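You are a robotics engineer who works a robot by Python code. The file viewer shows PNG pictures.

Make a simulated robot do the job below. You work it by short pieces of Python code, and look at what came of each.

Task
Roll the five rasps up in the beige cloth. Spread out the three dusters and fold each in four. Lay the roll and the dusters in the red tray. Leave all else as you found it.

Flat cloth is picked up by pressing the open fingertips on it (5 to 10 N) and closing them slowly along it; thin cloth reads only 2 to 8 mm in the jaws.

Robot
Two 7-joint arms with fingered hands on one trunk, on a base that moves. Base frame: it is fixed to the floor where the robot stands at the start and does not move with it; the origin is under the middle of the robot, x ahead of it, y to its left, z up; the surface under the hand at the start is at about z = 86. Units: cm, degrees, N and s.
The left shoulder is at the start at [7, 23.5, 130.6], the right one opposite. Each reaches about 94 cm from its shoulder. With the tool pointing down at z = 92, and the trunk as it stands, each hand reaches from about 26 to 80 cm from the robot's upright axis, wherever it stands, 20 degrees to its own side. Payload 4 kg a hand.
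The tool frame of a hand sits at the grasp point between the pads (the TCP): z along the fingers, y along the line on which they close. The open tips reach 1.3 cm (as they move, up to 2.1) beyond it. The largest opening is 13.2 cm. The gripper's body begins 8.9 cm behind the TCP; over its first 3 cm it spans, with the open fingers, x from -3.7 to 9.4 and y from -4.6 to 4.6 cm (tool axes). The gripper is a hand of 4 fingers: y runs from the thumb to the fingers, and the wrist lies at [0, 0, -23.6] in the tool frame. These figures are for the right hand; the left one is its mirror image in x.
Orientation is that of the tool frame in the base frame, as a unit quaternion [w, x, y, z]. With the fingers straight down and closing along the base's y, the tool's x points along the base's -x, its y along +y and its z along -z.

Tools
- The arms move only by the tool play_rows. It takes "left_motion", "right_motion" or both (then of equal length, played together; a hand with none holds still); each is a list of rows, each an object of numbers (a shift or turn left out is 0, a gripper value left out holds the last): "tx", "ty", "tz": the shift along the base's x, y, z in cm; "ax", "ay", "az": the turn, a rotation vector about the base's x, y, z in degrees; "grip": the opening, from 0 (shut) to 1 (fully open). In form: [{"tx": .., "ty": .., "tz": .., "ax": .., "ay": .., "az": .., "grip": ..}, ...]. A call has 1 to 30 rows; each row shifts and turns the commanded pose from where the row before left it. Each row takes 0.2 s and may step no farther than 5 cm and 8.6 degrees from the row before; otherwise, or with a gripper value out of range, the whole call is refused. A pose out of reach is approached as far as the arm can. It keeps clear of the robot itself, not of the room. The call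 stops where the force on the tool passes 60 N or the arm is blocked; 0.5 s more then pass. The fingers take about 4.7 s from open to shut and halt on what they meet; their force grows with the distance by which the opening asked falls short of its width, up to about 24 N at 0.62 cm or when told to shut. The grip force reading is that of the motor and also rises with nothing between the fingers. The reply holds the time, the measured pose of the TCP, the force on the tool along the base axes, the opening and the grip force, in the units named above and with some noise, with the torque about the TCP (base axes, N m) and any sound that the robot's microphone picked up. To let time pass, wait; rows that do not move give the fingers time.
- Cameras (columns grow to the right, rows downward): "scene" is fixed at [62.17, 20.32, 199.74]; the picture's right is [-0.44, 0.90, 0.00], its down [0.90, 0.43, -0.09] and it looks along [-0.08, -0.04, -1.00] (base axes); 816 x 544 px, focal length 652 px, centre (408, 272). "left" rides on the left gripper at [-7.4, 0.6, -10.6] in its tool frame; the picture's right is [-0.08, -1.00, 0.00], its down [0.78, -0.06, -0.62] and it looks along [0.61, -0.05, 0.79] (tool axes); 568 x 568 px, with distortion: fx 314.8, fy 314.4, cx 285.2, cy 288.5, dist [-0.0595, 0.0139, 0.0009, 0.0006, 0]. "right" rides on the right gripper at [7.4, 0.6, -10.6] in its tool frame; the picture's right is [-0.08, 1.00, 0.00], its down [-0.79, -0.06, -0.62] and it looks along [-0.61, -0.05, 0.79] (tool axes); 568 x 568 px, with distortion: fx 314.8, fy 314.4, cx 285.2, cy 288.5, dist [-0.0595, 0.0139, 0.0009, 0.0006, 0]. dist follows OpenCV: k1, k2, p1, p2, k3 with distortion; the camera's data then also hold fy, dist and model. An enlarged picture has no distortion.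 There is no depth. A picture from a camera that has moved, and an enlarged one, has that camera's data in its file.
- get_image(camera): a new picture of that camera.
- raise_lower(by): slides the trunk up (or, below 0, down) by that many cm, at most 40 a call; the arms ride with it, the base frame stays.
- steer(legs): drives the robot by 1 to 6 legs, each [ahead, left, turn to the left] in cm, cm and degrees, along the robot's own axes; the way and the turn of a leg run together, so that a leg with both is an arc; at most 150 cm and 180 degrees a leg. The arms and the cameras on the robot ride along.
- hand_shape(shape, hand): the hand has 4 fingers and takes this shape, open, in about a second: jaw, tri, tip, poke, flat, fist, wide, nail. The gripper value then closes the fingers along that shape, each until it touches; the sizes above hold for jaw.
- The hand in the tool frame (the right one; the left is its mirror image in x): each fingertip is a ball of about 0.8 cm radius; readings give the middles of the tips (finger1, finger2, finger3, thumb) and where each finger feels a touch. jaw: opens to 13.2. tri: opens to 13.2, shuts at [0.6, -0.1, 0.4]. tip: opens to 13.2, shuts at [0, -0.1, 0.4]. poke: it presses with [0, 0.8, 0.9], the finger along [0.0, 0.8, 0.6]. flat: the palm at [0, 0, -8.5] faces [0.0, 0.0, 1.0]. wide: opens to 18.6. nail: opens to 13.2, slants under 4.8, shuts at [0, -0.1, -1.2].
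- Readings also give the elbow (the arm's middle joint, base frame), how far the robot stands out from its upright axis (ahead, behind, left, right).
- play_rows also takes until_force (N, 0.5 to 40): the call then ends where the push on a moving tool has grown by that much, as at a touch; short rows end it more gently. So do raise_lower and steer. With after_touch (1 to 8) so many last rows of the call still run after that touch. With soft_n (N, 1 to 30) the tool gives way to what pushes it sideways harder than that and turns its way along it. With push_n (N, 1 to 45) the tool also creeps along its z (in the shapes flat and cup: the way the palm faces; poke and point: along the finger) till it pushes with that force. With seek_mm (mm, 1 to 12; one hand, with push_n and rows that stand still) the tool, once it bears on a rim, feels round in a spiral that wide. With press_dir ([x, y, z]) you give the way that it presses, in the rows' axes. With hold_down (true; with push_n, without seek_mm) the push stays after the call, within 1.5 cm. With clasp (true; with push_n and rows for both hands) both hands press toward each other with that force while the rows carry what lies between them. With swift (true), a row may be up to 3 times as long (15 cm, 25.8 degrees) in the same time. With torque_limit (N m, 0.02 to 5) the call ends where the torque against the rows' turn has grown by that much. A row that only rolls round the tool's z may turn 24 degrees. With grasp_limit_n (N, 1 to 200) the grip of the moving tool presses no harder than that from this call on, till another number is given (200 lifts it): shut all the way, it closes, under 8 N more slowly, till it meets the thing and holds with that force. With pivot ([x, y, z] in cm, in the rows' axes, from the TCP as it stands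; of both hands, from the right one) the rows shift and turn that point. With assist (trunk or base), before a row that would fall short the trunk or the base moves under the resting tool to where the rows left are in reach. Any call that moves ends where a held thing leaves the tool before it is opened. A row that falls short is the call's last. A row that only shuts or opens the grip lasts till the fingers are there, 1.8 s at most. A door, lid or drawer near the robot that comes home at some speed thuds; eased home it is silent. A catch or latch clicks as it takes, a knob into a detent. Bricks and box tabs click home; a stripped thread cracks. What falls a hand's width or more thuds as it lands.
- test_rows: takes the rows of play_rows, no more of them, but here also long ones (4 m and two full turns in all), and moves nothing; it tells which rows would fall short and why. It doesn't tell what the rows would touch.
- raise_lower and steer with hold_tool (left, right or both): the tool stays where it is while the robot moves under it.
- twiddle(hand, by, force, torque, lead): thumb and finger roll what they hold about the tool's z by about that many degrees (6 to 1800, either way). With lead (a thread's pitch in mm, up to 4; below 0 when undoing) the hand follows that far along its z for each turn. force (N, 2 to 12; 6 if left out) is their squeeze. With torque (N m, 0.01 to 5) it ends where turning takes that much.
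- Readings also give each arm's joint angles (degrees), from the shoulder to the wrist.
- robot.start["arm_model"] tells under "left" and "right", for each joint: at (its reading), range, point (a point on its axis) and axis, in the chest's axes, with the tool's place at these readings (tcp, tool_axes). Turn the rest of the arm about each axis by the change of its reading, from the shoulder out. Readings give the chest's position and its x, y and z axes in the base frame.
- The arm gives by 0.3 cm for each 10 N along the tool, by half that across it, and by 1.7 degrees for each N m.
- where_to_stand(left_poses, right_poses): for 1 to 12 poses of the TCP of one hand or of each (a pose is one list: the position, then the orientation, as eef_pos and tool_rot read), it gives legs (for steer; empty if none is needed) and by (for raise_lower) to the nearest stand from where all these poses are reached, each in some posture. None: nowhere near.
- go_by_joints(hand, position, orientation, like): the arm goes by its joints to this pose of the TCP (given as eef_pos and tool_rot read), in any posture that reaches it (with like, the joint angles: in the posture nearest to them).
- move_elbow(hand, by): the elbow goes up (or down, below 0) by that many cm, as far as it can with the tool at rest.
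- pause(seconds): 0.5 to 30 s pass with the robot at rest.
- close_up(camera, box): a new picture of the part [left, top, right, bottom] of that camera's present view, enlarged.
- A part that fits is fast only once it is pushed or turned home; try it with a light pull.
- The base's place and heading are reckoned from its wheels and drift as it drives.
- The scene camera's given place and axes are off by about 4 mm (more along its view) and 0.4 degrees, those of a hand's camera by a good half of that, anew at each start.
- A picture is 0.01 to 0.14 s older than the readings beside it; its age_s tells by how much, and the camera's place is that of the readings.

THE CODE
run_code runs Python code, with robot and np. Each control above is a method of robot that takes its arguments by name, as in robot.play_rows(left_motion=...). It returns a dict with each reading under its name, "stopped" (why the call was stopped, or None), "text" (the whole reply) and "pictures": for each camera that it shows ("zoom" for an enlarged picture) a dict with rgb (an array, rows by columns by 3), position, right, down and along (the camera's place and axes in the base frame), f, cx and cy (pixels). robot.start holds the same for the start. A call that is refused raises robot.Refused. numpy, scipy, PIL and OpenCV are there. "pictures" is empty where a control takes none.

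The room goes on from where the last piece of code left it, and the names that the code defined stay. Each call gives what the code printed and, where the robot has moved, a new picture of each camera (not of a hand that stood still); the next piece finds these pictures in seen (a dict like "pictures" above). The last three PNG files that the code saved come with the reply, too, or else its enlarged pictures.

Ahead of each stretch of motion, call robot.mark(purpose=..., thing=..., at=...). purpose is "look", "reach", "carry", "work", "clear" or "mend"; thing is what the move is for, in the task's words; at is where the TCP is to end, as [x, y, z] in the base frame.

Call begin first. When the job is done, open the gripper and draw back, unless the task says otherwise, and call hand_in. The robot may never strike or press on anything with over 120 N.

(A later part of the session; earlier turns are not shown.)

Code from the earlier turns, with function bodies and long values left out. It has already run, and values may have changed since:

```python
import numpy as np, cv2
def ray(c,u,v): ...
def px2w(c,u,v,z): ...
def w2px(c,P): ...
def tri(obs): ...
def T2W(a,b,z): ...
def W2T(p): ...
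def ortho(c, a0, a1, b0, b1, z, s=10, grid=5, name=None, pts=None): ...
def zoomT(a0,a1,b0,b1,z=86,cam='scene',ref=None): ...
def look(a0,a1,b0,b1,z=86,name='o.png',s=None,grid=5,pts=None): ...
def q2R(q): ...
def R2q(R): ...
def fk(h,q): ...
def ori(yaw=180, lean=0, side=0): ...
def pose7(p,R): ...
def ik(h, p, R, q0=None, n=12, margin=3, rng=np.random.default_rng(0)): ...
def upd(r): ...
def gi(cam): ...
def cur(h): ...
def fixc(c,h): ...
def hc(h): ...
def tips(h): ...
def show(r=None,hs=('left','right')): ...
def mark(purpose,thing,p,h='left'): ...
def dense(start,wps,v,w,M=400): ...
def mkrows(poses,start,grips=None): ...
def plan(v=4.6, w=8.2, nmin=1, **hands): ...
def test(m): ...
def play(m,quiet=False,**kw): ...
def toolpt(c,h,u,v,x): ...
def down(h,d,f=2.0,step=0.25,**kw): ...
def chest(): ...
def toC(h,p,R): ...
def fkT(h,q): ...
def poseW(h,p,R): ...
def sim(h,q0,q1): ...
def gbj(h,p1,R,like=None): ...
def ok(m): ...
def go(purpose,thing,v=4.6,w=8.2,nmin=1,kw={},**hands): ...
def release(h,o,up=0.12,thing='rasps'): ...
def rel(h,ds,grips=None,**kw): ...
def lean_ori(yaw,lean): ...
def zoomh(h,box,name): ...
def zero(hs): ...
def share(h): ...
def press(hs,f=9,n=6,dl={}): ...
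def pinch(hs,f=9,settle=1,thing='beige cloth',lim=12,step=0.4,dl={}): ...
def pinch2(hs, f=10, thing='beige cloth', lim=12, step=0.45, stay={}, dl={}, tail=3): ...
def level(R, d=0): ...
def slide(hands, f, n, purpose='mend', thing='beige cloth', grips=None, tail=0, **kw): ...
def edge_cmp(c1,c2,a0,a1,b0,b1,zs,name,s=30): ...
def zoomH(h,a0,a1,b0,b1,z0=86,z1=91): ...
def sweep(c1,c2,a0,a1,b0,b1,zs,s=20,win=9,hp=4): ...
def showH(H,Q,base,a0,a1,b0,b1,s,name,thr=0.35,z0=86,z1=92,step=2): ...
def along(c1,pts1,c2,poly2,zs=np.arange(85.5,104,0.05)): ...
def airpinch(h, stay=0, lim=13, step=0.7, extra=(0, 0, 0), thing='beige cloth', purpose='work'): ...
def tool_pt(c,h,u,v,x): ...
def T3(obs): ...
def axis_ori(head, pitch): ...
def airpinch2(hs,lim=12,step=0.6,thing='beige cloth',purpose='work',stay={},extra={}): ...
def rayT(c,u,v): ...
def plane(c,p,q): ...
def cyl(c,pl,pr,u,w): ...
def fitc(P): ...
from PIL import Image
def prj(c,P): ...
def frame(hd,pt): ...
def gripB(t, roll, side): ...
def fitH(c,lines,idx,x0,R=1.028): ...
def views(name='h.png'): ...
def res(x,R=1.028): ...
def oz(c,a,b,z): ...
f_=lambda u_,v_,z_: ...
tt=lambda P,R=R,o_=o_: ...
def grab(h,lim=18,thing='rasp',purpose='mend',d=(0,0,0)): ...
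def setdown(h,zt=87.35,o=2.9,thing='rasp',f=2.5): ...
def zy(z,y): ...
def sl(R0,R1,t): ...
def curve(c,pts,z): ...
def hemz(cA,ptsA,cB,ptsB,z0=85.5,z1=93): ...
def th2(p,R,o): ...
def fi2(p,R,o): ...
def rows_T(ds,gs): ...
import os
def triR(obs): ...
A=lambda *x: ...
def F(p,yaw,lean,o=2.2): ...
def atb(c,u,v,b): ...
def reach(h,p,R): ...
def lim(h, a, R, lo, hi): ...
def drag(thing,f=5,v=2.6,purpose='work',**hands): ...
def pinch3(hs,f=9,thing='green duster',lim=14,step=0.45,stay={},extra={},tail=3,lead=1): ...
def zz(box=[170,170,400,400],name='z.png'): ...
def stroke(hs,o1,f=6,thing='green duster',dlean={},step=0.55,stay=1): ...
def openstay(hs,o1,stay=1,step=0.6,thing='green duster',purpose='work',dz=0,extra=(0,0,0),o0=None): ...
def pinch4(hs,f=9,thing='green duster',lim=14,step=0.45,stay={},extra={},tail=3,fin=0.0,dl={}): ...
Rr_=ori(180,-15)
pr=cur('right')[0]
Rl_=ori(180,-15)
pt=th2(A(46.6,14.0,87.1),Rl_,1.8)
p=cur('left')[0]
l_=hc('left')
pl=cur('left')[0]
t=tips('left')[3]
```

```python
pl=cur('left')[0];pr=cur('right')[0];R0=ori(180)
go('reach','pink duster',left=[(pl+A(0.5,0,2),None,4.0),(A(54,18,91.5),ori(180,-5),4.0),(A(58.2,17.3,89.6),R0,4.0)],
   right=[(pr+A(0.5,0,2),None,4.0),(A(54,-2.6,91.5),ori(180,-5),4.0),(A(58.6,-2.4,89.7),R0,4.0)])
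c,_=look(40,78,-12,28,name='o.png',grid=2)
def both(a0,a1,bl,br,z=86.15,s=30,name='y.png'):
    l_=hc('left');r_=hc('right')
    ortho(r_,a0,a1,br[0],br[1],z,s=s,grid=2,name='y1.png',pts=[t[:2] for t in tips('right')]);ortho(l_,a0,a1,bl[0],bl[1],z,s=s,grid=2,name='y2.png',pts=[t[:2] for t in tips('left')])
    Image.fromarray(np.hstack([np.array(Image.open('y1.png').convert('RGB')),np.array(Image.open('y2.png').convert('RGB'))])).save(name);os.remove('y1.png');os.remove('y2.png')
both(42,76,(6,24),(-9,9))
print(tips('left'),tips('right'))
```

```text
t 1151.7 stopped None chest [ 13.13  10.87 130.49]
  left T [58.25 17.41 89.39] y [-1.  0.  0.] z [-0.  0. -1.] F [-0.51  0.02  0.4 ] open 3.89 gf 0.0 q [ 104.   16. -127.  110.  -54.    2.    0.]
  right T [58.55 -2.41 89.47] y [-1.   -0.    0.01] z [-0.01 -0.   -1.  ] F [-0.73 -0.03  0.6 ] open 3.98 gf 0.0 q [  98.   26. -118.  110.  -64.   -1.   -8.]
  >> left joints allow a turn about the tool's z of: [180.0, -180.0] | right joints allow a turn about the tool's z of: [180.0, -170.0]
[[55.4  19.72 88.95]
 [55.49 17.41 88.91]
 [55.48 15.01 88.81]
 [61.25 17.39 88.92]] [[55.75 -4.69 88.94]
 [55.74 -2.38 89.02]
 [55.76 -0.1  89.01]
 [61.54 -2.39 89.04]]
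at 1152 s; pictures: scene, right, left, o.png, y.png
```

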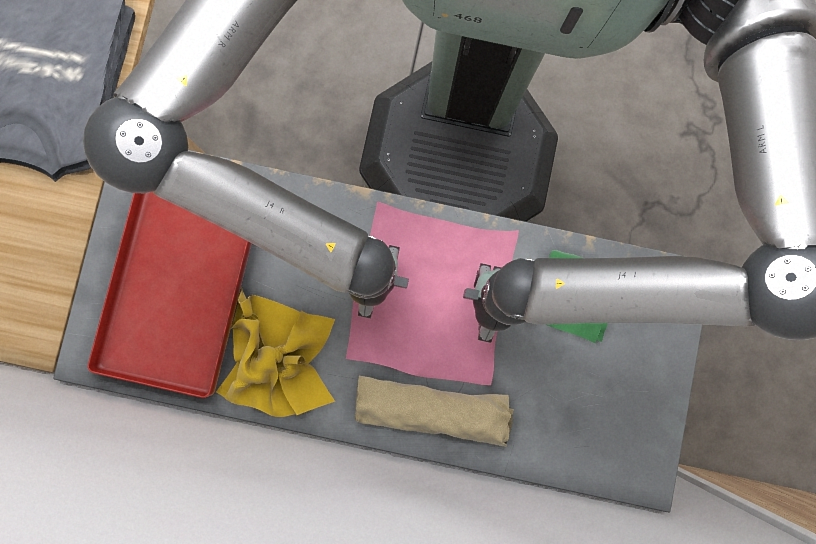

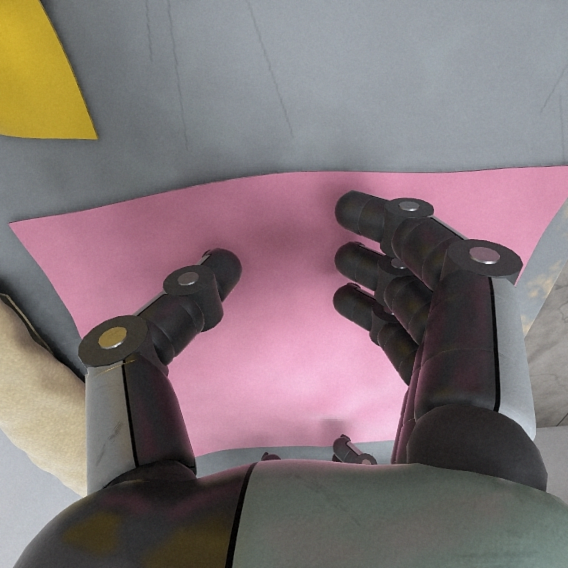

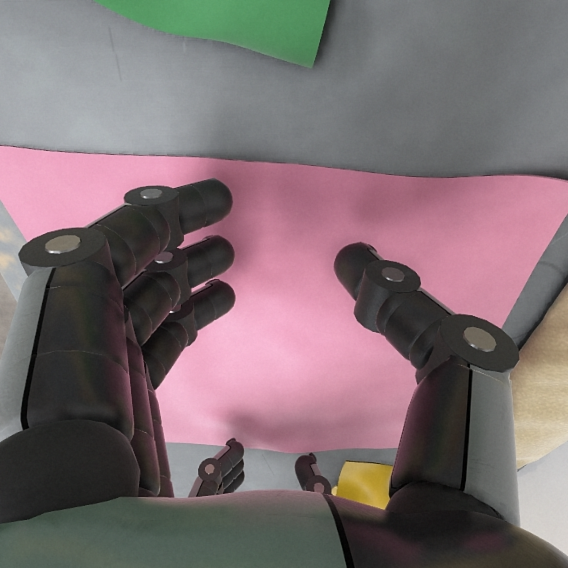

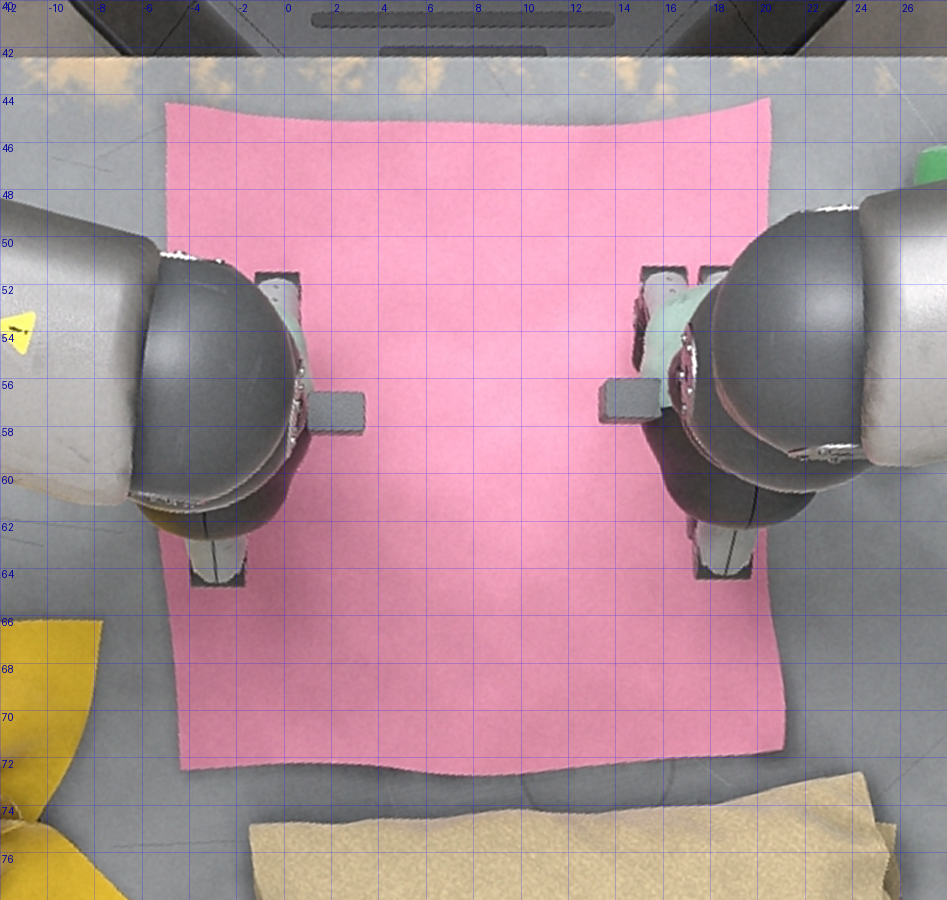

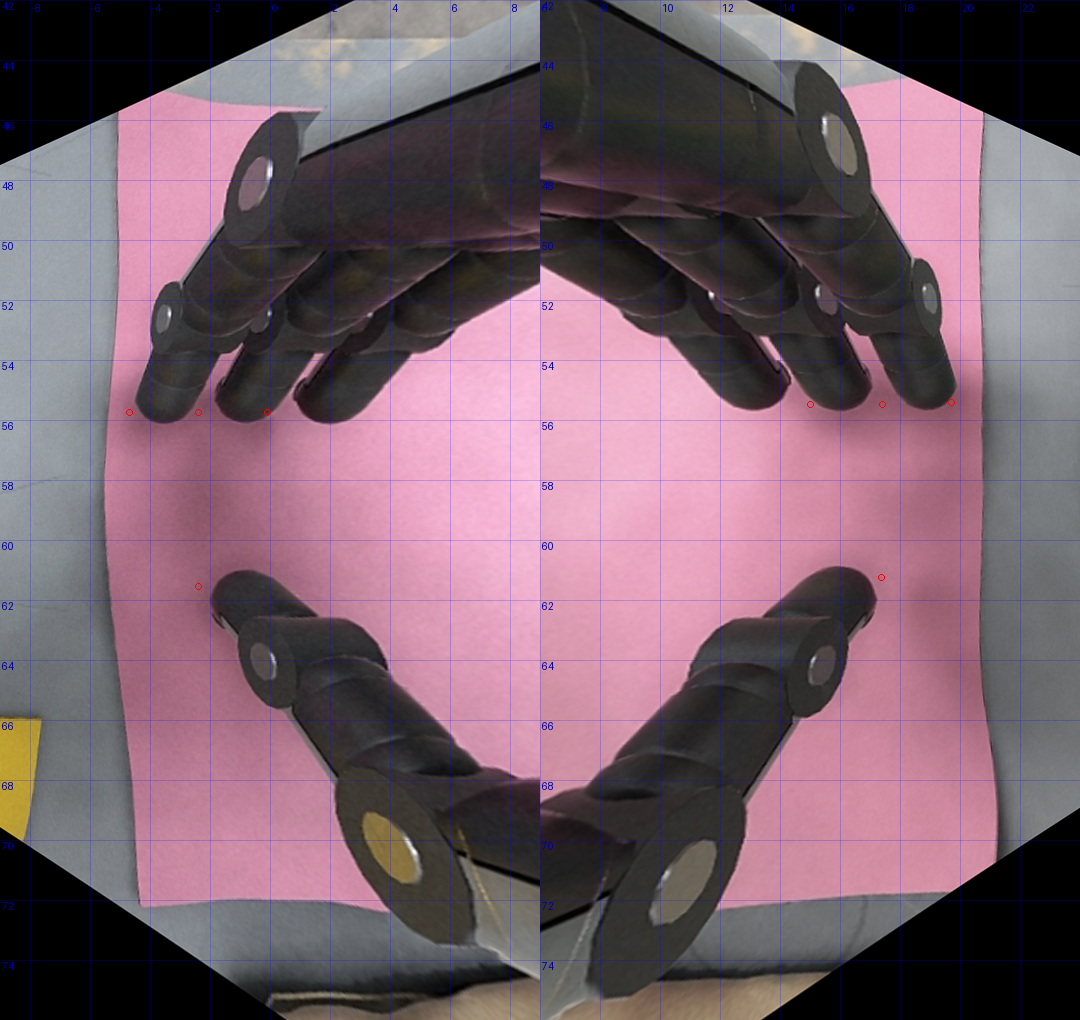

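```python
go('reach','pink duster',v=1.3,left=[(A(58.15,17.45,87.55),ori(180,-0.8),4.0)],right=[(A(58.55,-2.3,87.7),ori(180,-0.3),4.0)])
zero(['left','right']);mark('work','pink duster',cur('left')[0],'left')
press(['left','right'],f=9,n=6)
print(tips('left'),tips('right'))
```

```text
t 1153.2 stopped None chest [ 13.12  10.88 130.48]
  left T [58.11 17.49 87.51] y [-1.   -0.01  0.01] z [-0.01  0.   -1.  ] F [-0.58  0.14  0.2 ] open 3.89 gf 0.1 q [ 102.   15. -128.  108.  -54.    2.   -1.]
  right T [58.47 -2.28 87.73] y [-1.   -0.    0.01] z [-0.01  0.   -1.  ] F [-0.63  0.36  0.9 ] open 3.98 gf 0.0 q [  96.   25. -119.  109.  -63.   -3.   -8.]
  >> left joints allow a turn about the tool's z of: [180.0, -180.0] | right joints allow a turn about the tool's z of: [180.0, -170.0]
left thumb share,F,x (0.07, 6.6, -1.2) z 87.3 tips z [0.46 0.49 0.45 0.3 ] [0.04, 0.09, 0.01] None
right thumb share,F,x (0.77, 7.6, -0.6) z 87.5 tips z [0.55 0.47 0.48 0.28] [0.0, -0.22, -0.01] None
[[55.23 19.7  86.89]
 [55.34 17.39 86.85]
 [55.39 15.09 86.88]
 [61.03 17.48 86.96]] [[55.78 -4.55 86.95]
 [55.77 -2.24 87.03]
 [55.79  0.04 87.02]
 [61.46 -2.31 87.22]]
at 1155 s; pictures: scene, right, left
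```

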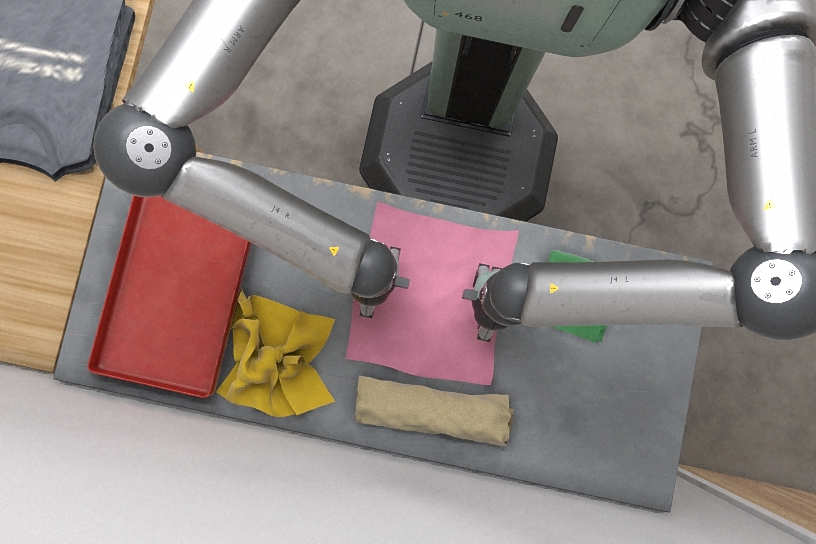

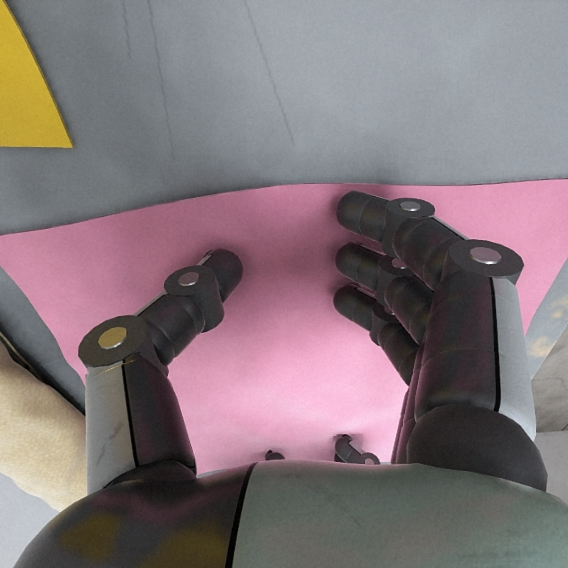

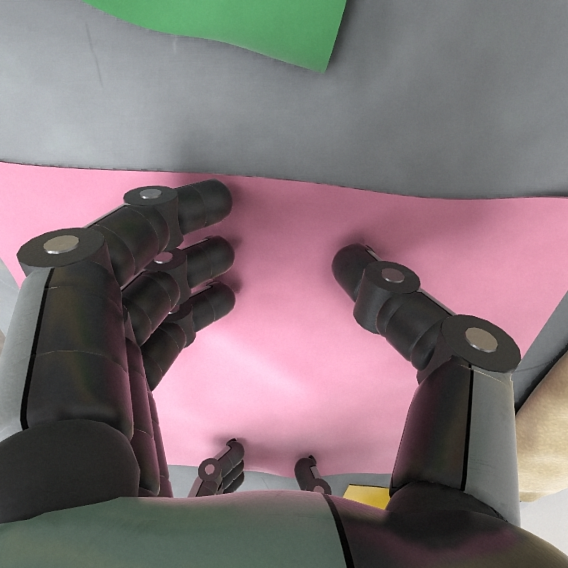

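```python
press(['left','right'],f=9,n=4,dl={'left':2.0})
```

```text
left thumb share,F,x (1.2, 9.2, -0.4) z 87.35 tips z [0.46 0.49 0.65 0.3 ] [0.13, -0.42, 0.03] None
right thumb share,F,x (0.72, 8.9, -0.8) z 87.49000000000001 tips z [0.55 0.47 0.48 0.27] [0.03, -0.22, -0.02] None
at 1156 s; pictures: scene
```

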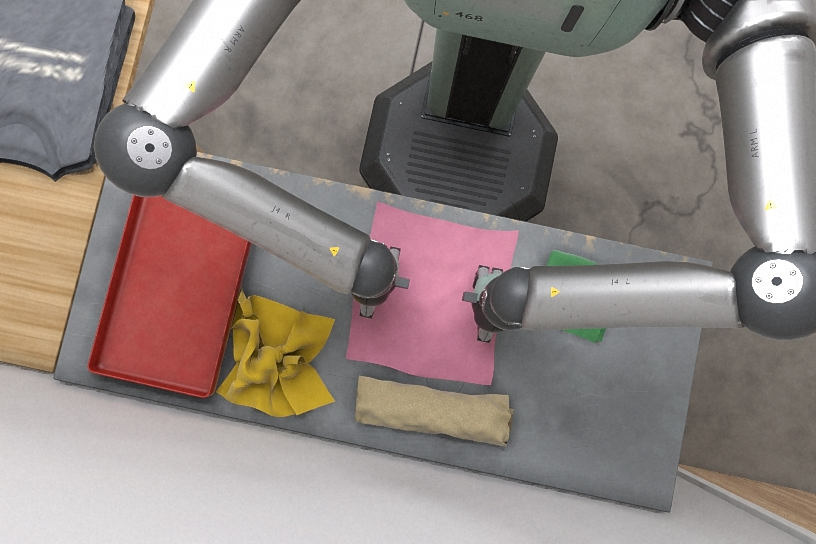

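```python
press(['left','right'],f=9,n=3,dl={'left':-0.9})
sl,sr=share('left')[0],share('right')[0]
if 0.35<=sl<=0.9 and 0.35<=sr<=0.9:
    pinch4(['left','right'],f=9,thing='pink duster',stay={'left':-1,'right':-1},fin=0.0)
    zz((100,100,470,470),'z.png');c,_=look(40,78,-12,28,name='o.png',grid=2)
```

```text
left thumb share,F,x (0.97, 8.8, -0.8) z 87.35 tips z [0.46 0.49 0.65 0.41] [0.12, -0.27, 0.01] None
right thumb share,F,x (0.72, 8.4, -0.6) z 87.51 tips z [0.55 0.47 0.48 0.41] [0.01, -0.21, -0.01] None
at 1157 s; pictures: scene
```

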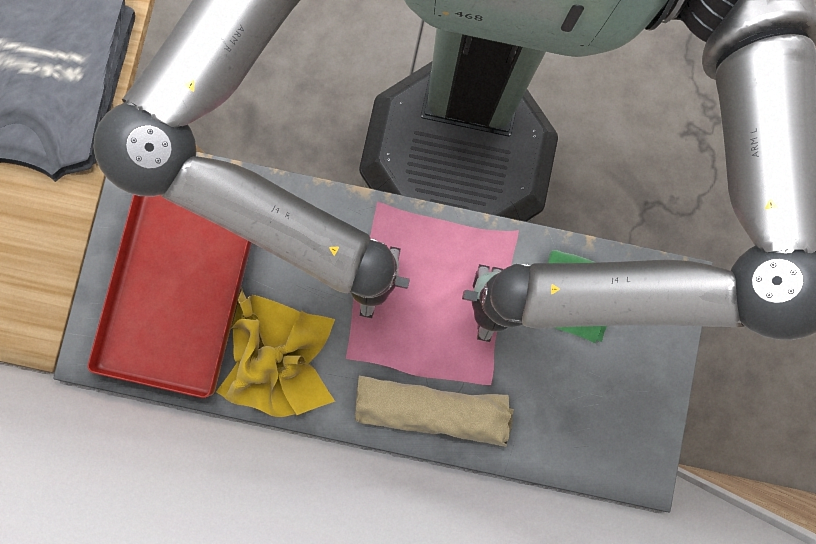

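```python
pinch4(['left','right'],f=9,thing='pink duster',stay={'left':-1,'right':-1},fin=0.0,dl={'left':-0.45})
zz((100,100,470,470),'z.png');c,_=look(40,78,-12,28,name='o.png',grid=2)
```

```text
t 1159.9 stopped None chest [ 13.    10.91 130.5 ]
  left T [56.52 17.38 87.11] y [-1.   -0.01  0.02] z [-0.02 -0.   -1.  ] F [ 1.98  0.55 10.  ] open 1.1 gf 13.9 q [ 101.   16. -128.  110.  -54.   -0.    1.]
  right T [56.8  -2.2  87.32] y [-1. -0.  0.] z [-0.  0. -1.] F [ 2.07 -0.81 11.1 ] open 0.78 gf 14.0 q [  95.   26. -119.  112.  -63.   -5.   -6.]
  >> left_mean force: [1.87, 0.69, 10.19] | right_mean force: [1.84, 0.02, 10.02] | left joints allow a turn about the tool's z of: [180.0, -180.0] | right joints allow a turn about the tool's z of: [180.0, -170.0]
left [[-2.25, 0.72, 0.16], [-0.03, 1.18, 0.32], [2.33, 0.77, 0.28], [-0.04, -0.68, -0.04]]
right [[2.29, 0.58, 0.37], [-0.01, 1.05, 0.49], [-2.29, 0.58, 0.36], [-0.02, -0.53, 0.05]]
at 1160 s; pictures: scene, right, left, z.png, o.png
```

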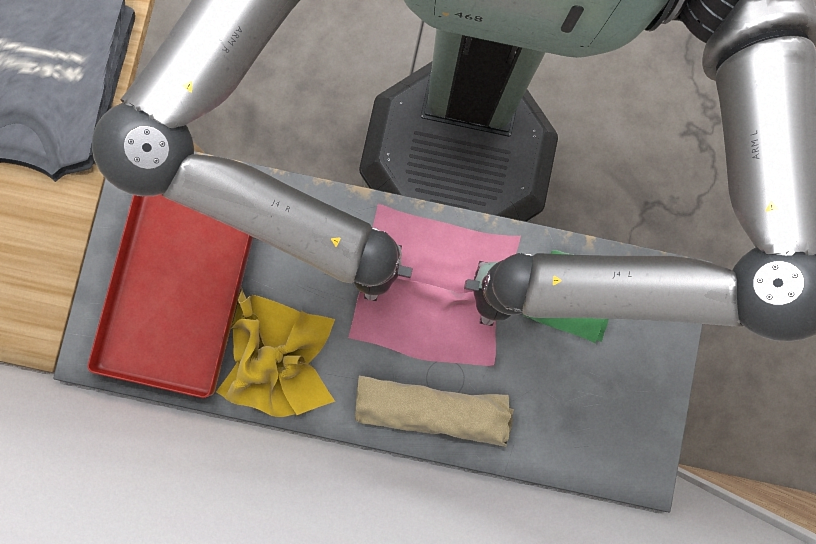

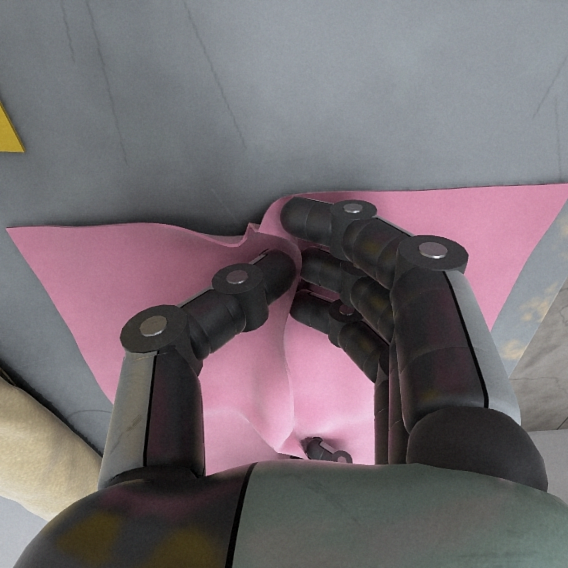

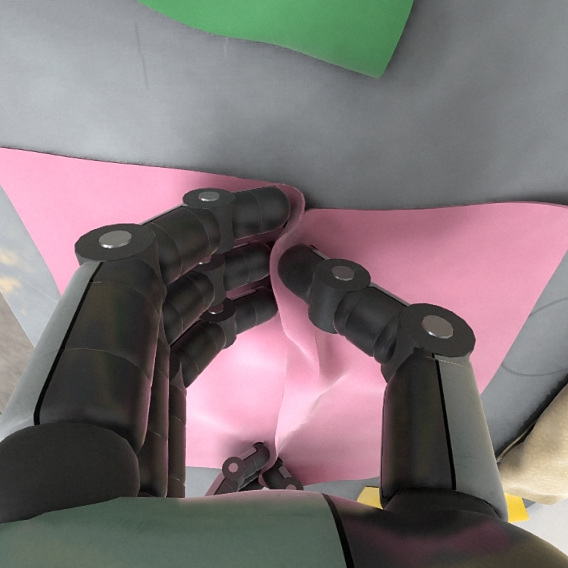

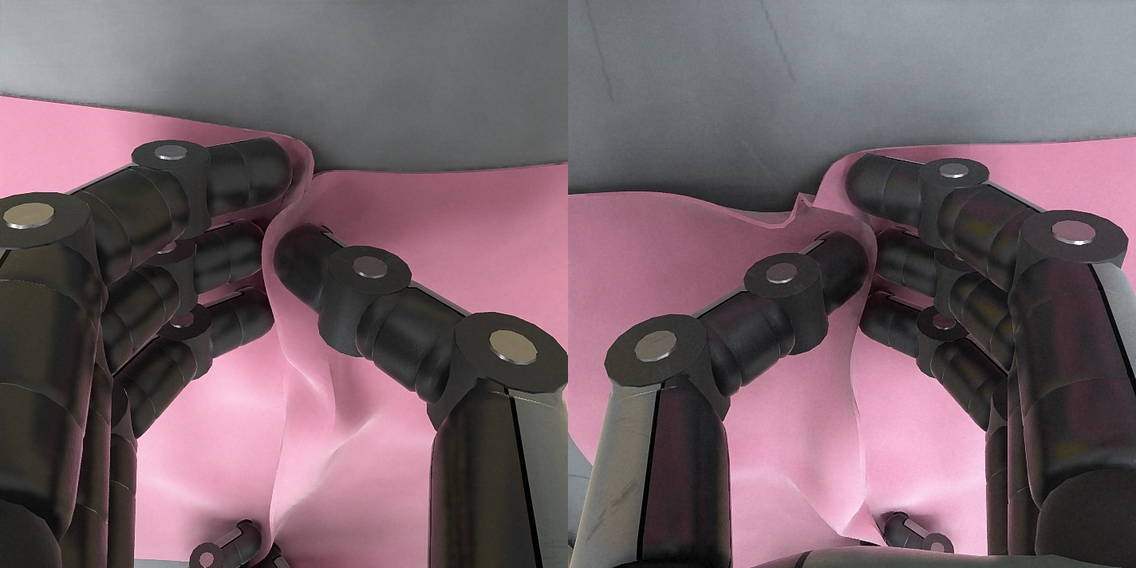

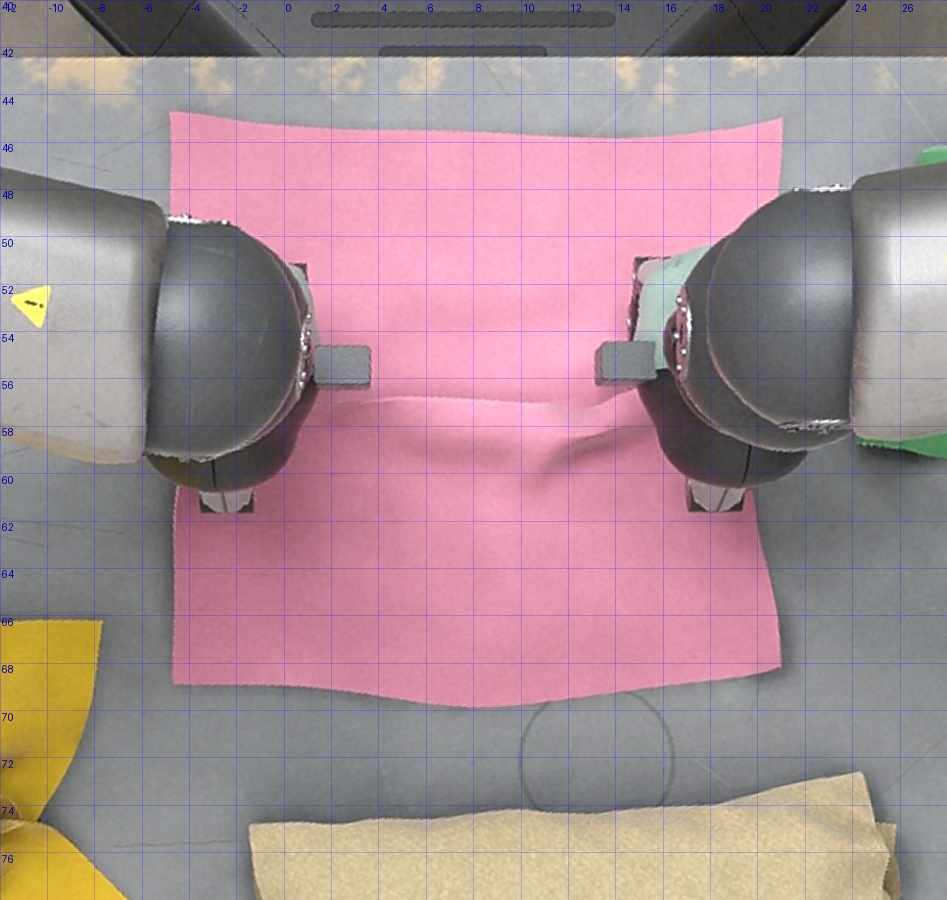

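```python
pl=cur('left')[0];pr=cur('right')[0]
def two(path,bl,br):
    return dict(left=[(A(a,bl,z),R,o) for a,z,R,o in path],right=[(A(a+0.15,br,z+0.15),R,o) for a,z,R,o in path])
go('work','pink duster',v=2.2,**two([(57,89.5,None,None),(60.5,95.5,ori(180,4),None),(66.5,101.2,ori(180,14),None)],17.5,-2.3))
zz((60,40,510,490),'z.png');c,_=look(40,84,-14,30,name='o.png',grid=2)
```

```text
t 1163.4 stopped None chest [ 13.11  10.88 130.53]
  left T [ 66.35  17.52 100.78] y [-0.97  0.   -0.23] z [ 0.23  0.   -0.97] F [-0.34 -0.12  0.3 ] open 0.19 gf 13.7 q [ 117.   18. -122.  111.  -60.    2.   -1.]
  right T [ 66.53  -2.29 100.98] y [-0.97 -0.   -0.24] z [ 0.24 -0.   -0.97] F [-0.49  0.12  0.4 ] open 0.44 gf 13.8 q [ 110.   28. -113.  112.  -70.   -2.   -7.]
  >> left joints allow a turn about the tool's z of: [180.0, -180.0] | right joints allow a turn about the tool's z of: [180.0, -170.0]
at 1164 s; pictures: scene, right, left, z.png, o.png
```

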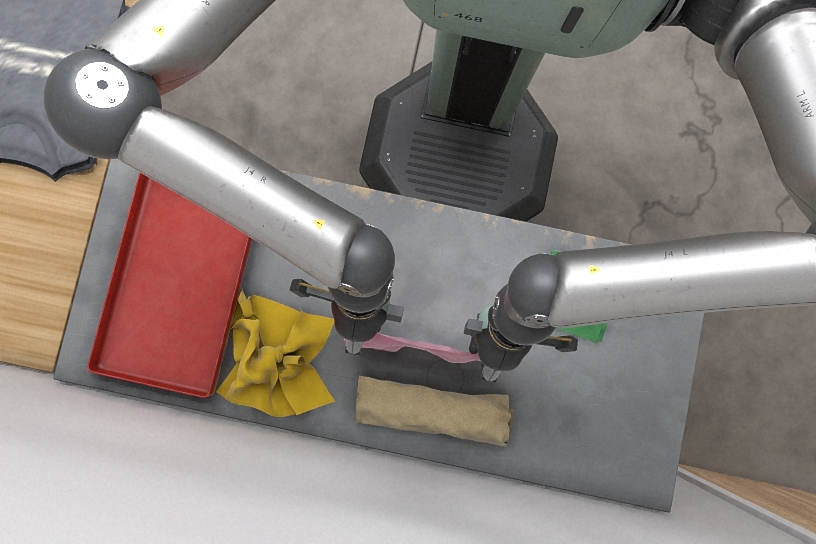

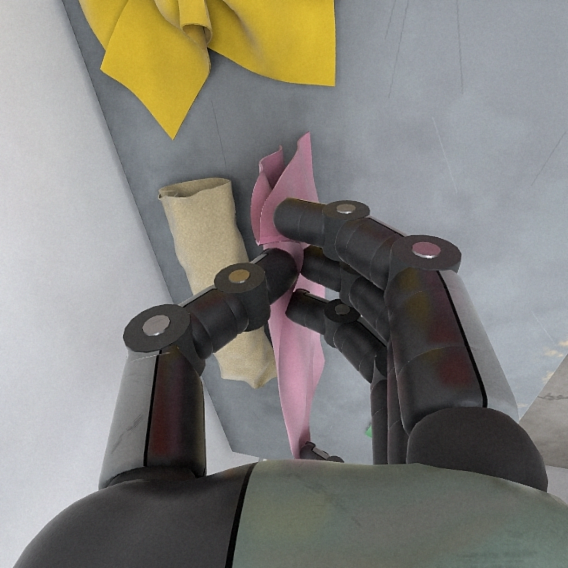

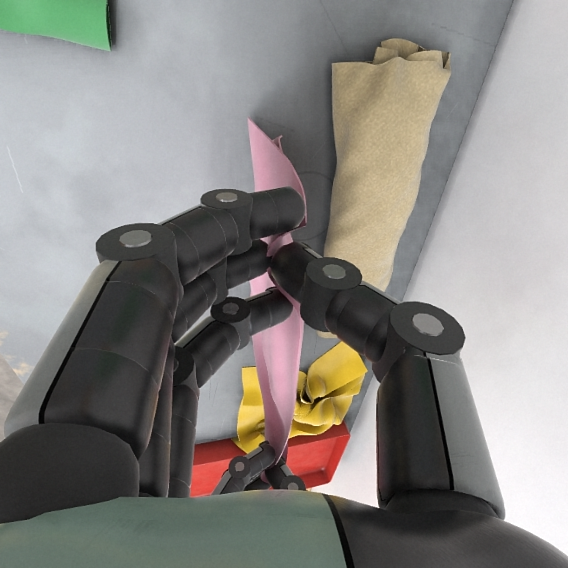

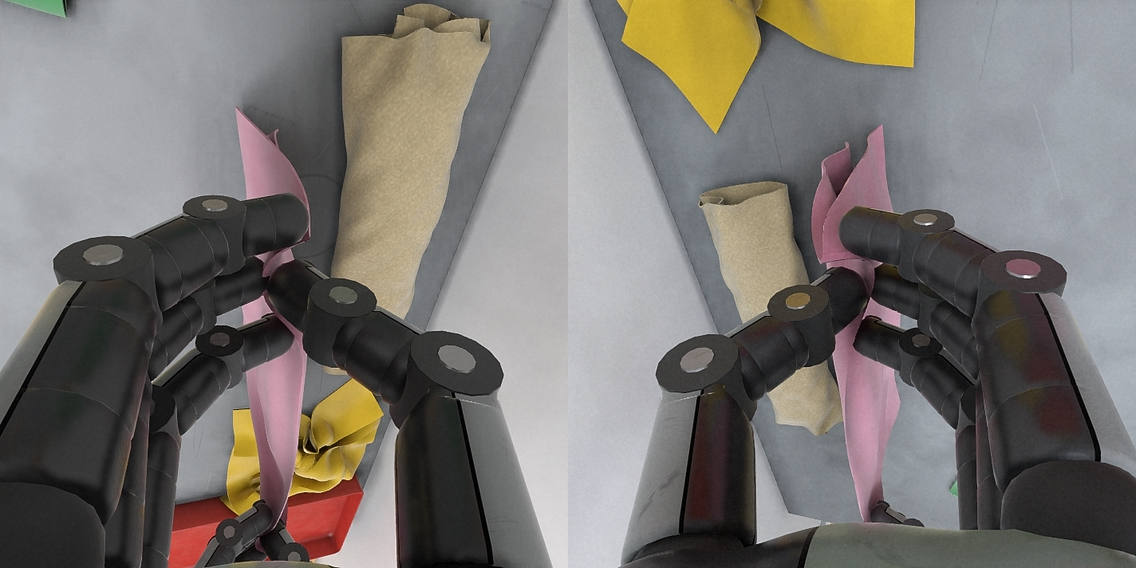

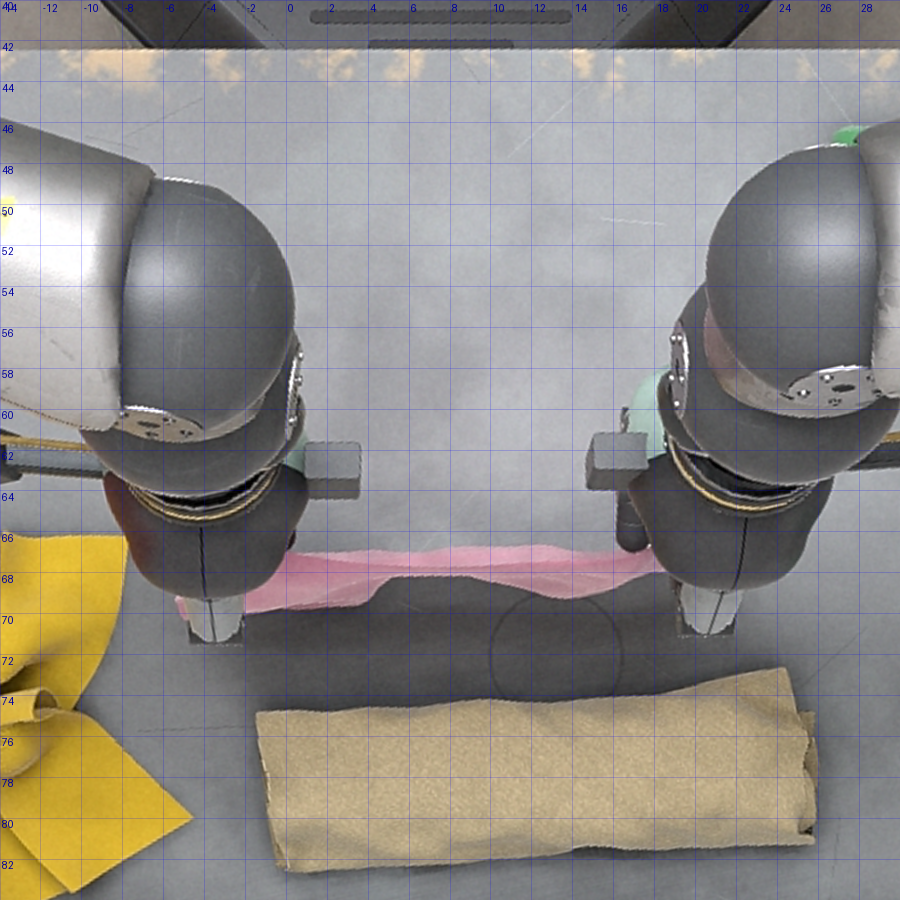

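```python
go('work','pink duster',v=1.8,**two([(65.8,99.2,ori(180,18),None),(61.5,96.2,ori(180,20),None),(55.5,91.2,ori(180,20),None),(52,88.2,ori(180,20),None)],17.5,-2.3))
print(tips('left'),tips('right'))
zz((60,40,510,490),'z.png');c,_=look(40,84,-14,30,name='o.png',grid=2)
```

```text
t 1166.8 stopped None chest [ 13.05  10.88 130.58]
  left T [51.92 17.5  88.25] y [-0.94  0.   -0.34] z [ 0.34  0.   -0.94] F [-0.32 -0.03  0.5 ] open 0.19 gf 14.5 q [ 102.    7. -130.  130.  -62.  -32.   28.]
  right T [52.11 -2.36 88.35] y [-0.94  0.   -0.34] z [ 0.34  0.   -0.94] F [-0.12  0.34  0.  ] open 0.44 gf 14.0 q [  95.   21. -124.  133.  -69.  -36.   19.]
  >> left joints allow a turn about the tool's z of: [200.0, -150.0] | right joints allow a turn about the tool's z of: [150.0, -190.0]
[[51.78 19.95 88.02]
 [51.04 17.5  87.36]
 [51.85 15.22 87.9 ]
 [52.25 17.5  88.32]] [[51.87 -4.66 88.08]
 [51.14 -2.35 87.49]
 [51.93 -0.09 87.97]
 [52.62 -2.35 88.37]]
at 1167 s; pictures: scene, right, left, z.png, o.png
```

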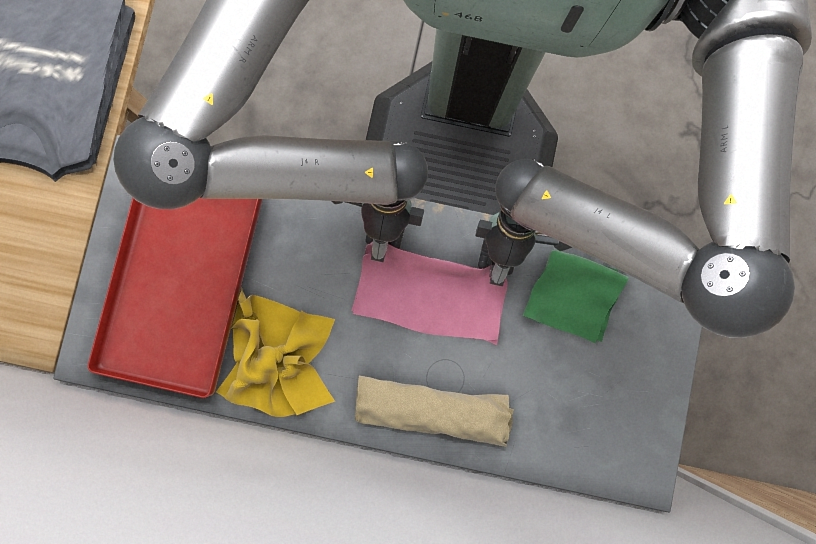

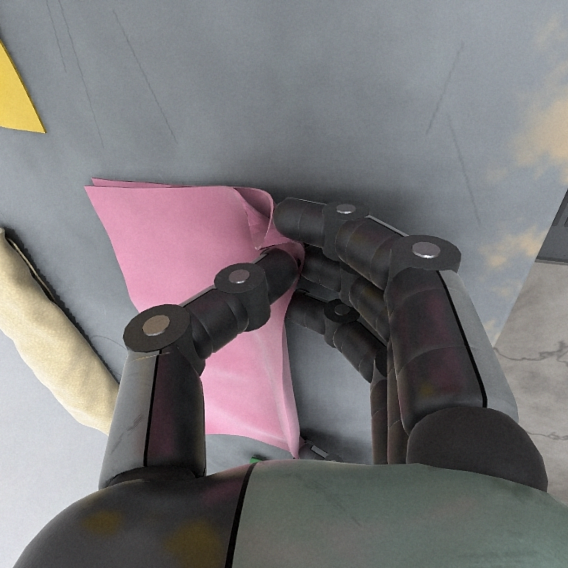

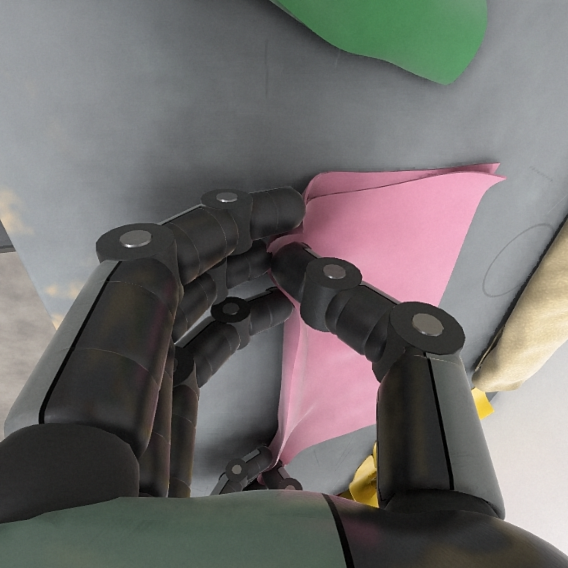

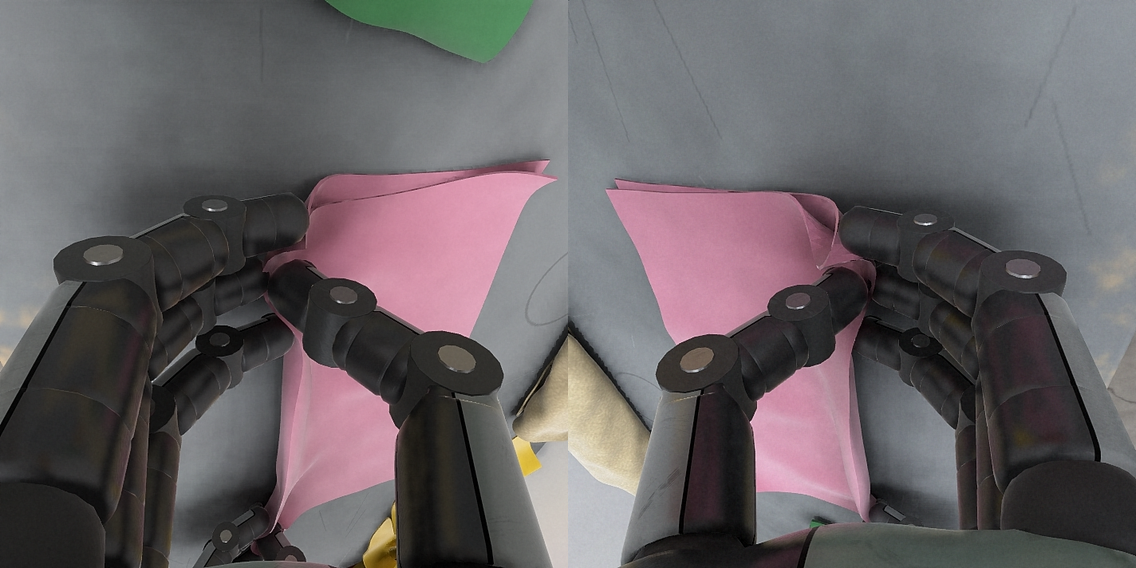

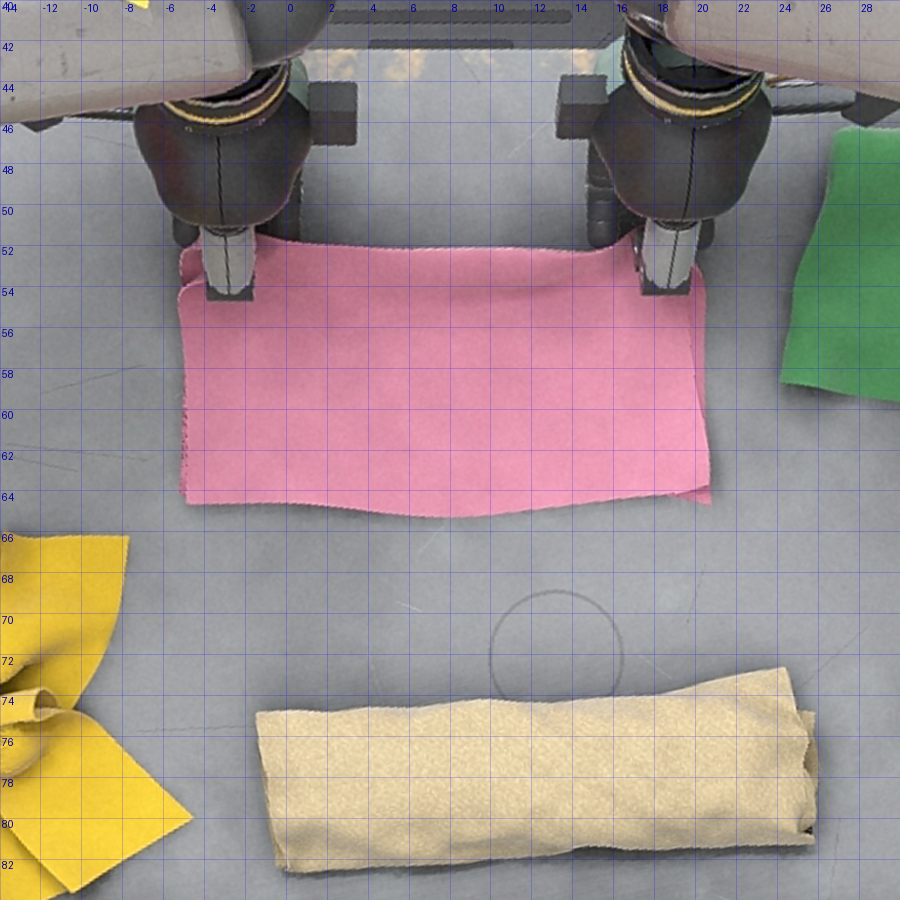

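```python
def relpath(h,b,dz=0):
    t=tips(h)[3];R1=ori(180,15);R2=ori(180,9);R3=ori(180,5)
    return [(th2(A(t[0]-0.3,b,88.5+dz),R1,2.2),R1,2.2),(th2(A(t[0]-1.1,b,88.3+dz),R2,3.6),R2,3.6),(th2(A(t[0]-2.6,b,88.1+dz),R3,3.6),R3,3.6)]
go('clear','pink duster',v=0.8,w=3,nmin=9,left=relpath('left',17.5),right=relpath('right',-2.35,0.12))
zz((60,40,510,490),'z.png');c,_=look(40,84,-14,30,name='o.png',grid=2)
```

```text
t 1169.8 stopped None chest [ 13.04  10.89 130.52]
  left T [46.94 17.53 88.25] y [-1.  -0.  -0.1] z [ 0.1 -0.  -1. ] F [-0.27  0.17  0.2 ] open 3.43 gf 0.1 q [ 102.   12. -128.  131.  -57.  -18.   21.]
  right T [47.24 -2.34 88.45] y [-1.   -0.   -0.09] z [ 0.09  0.   -1.  ] F [-0.51  0.02  0.8 ] open 3.54 gf 0.1 q [  96.   25. -121.  133.  -66.  -20.   14.]
  >> left joints allow a turn about the tool's z of: [200.0, -150.0] | right joints allow a turn about the tool's z of: [160.0, -190.0]
at 1170 s; pictures: scene, right, left, z.png, o.png
```

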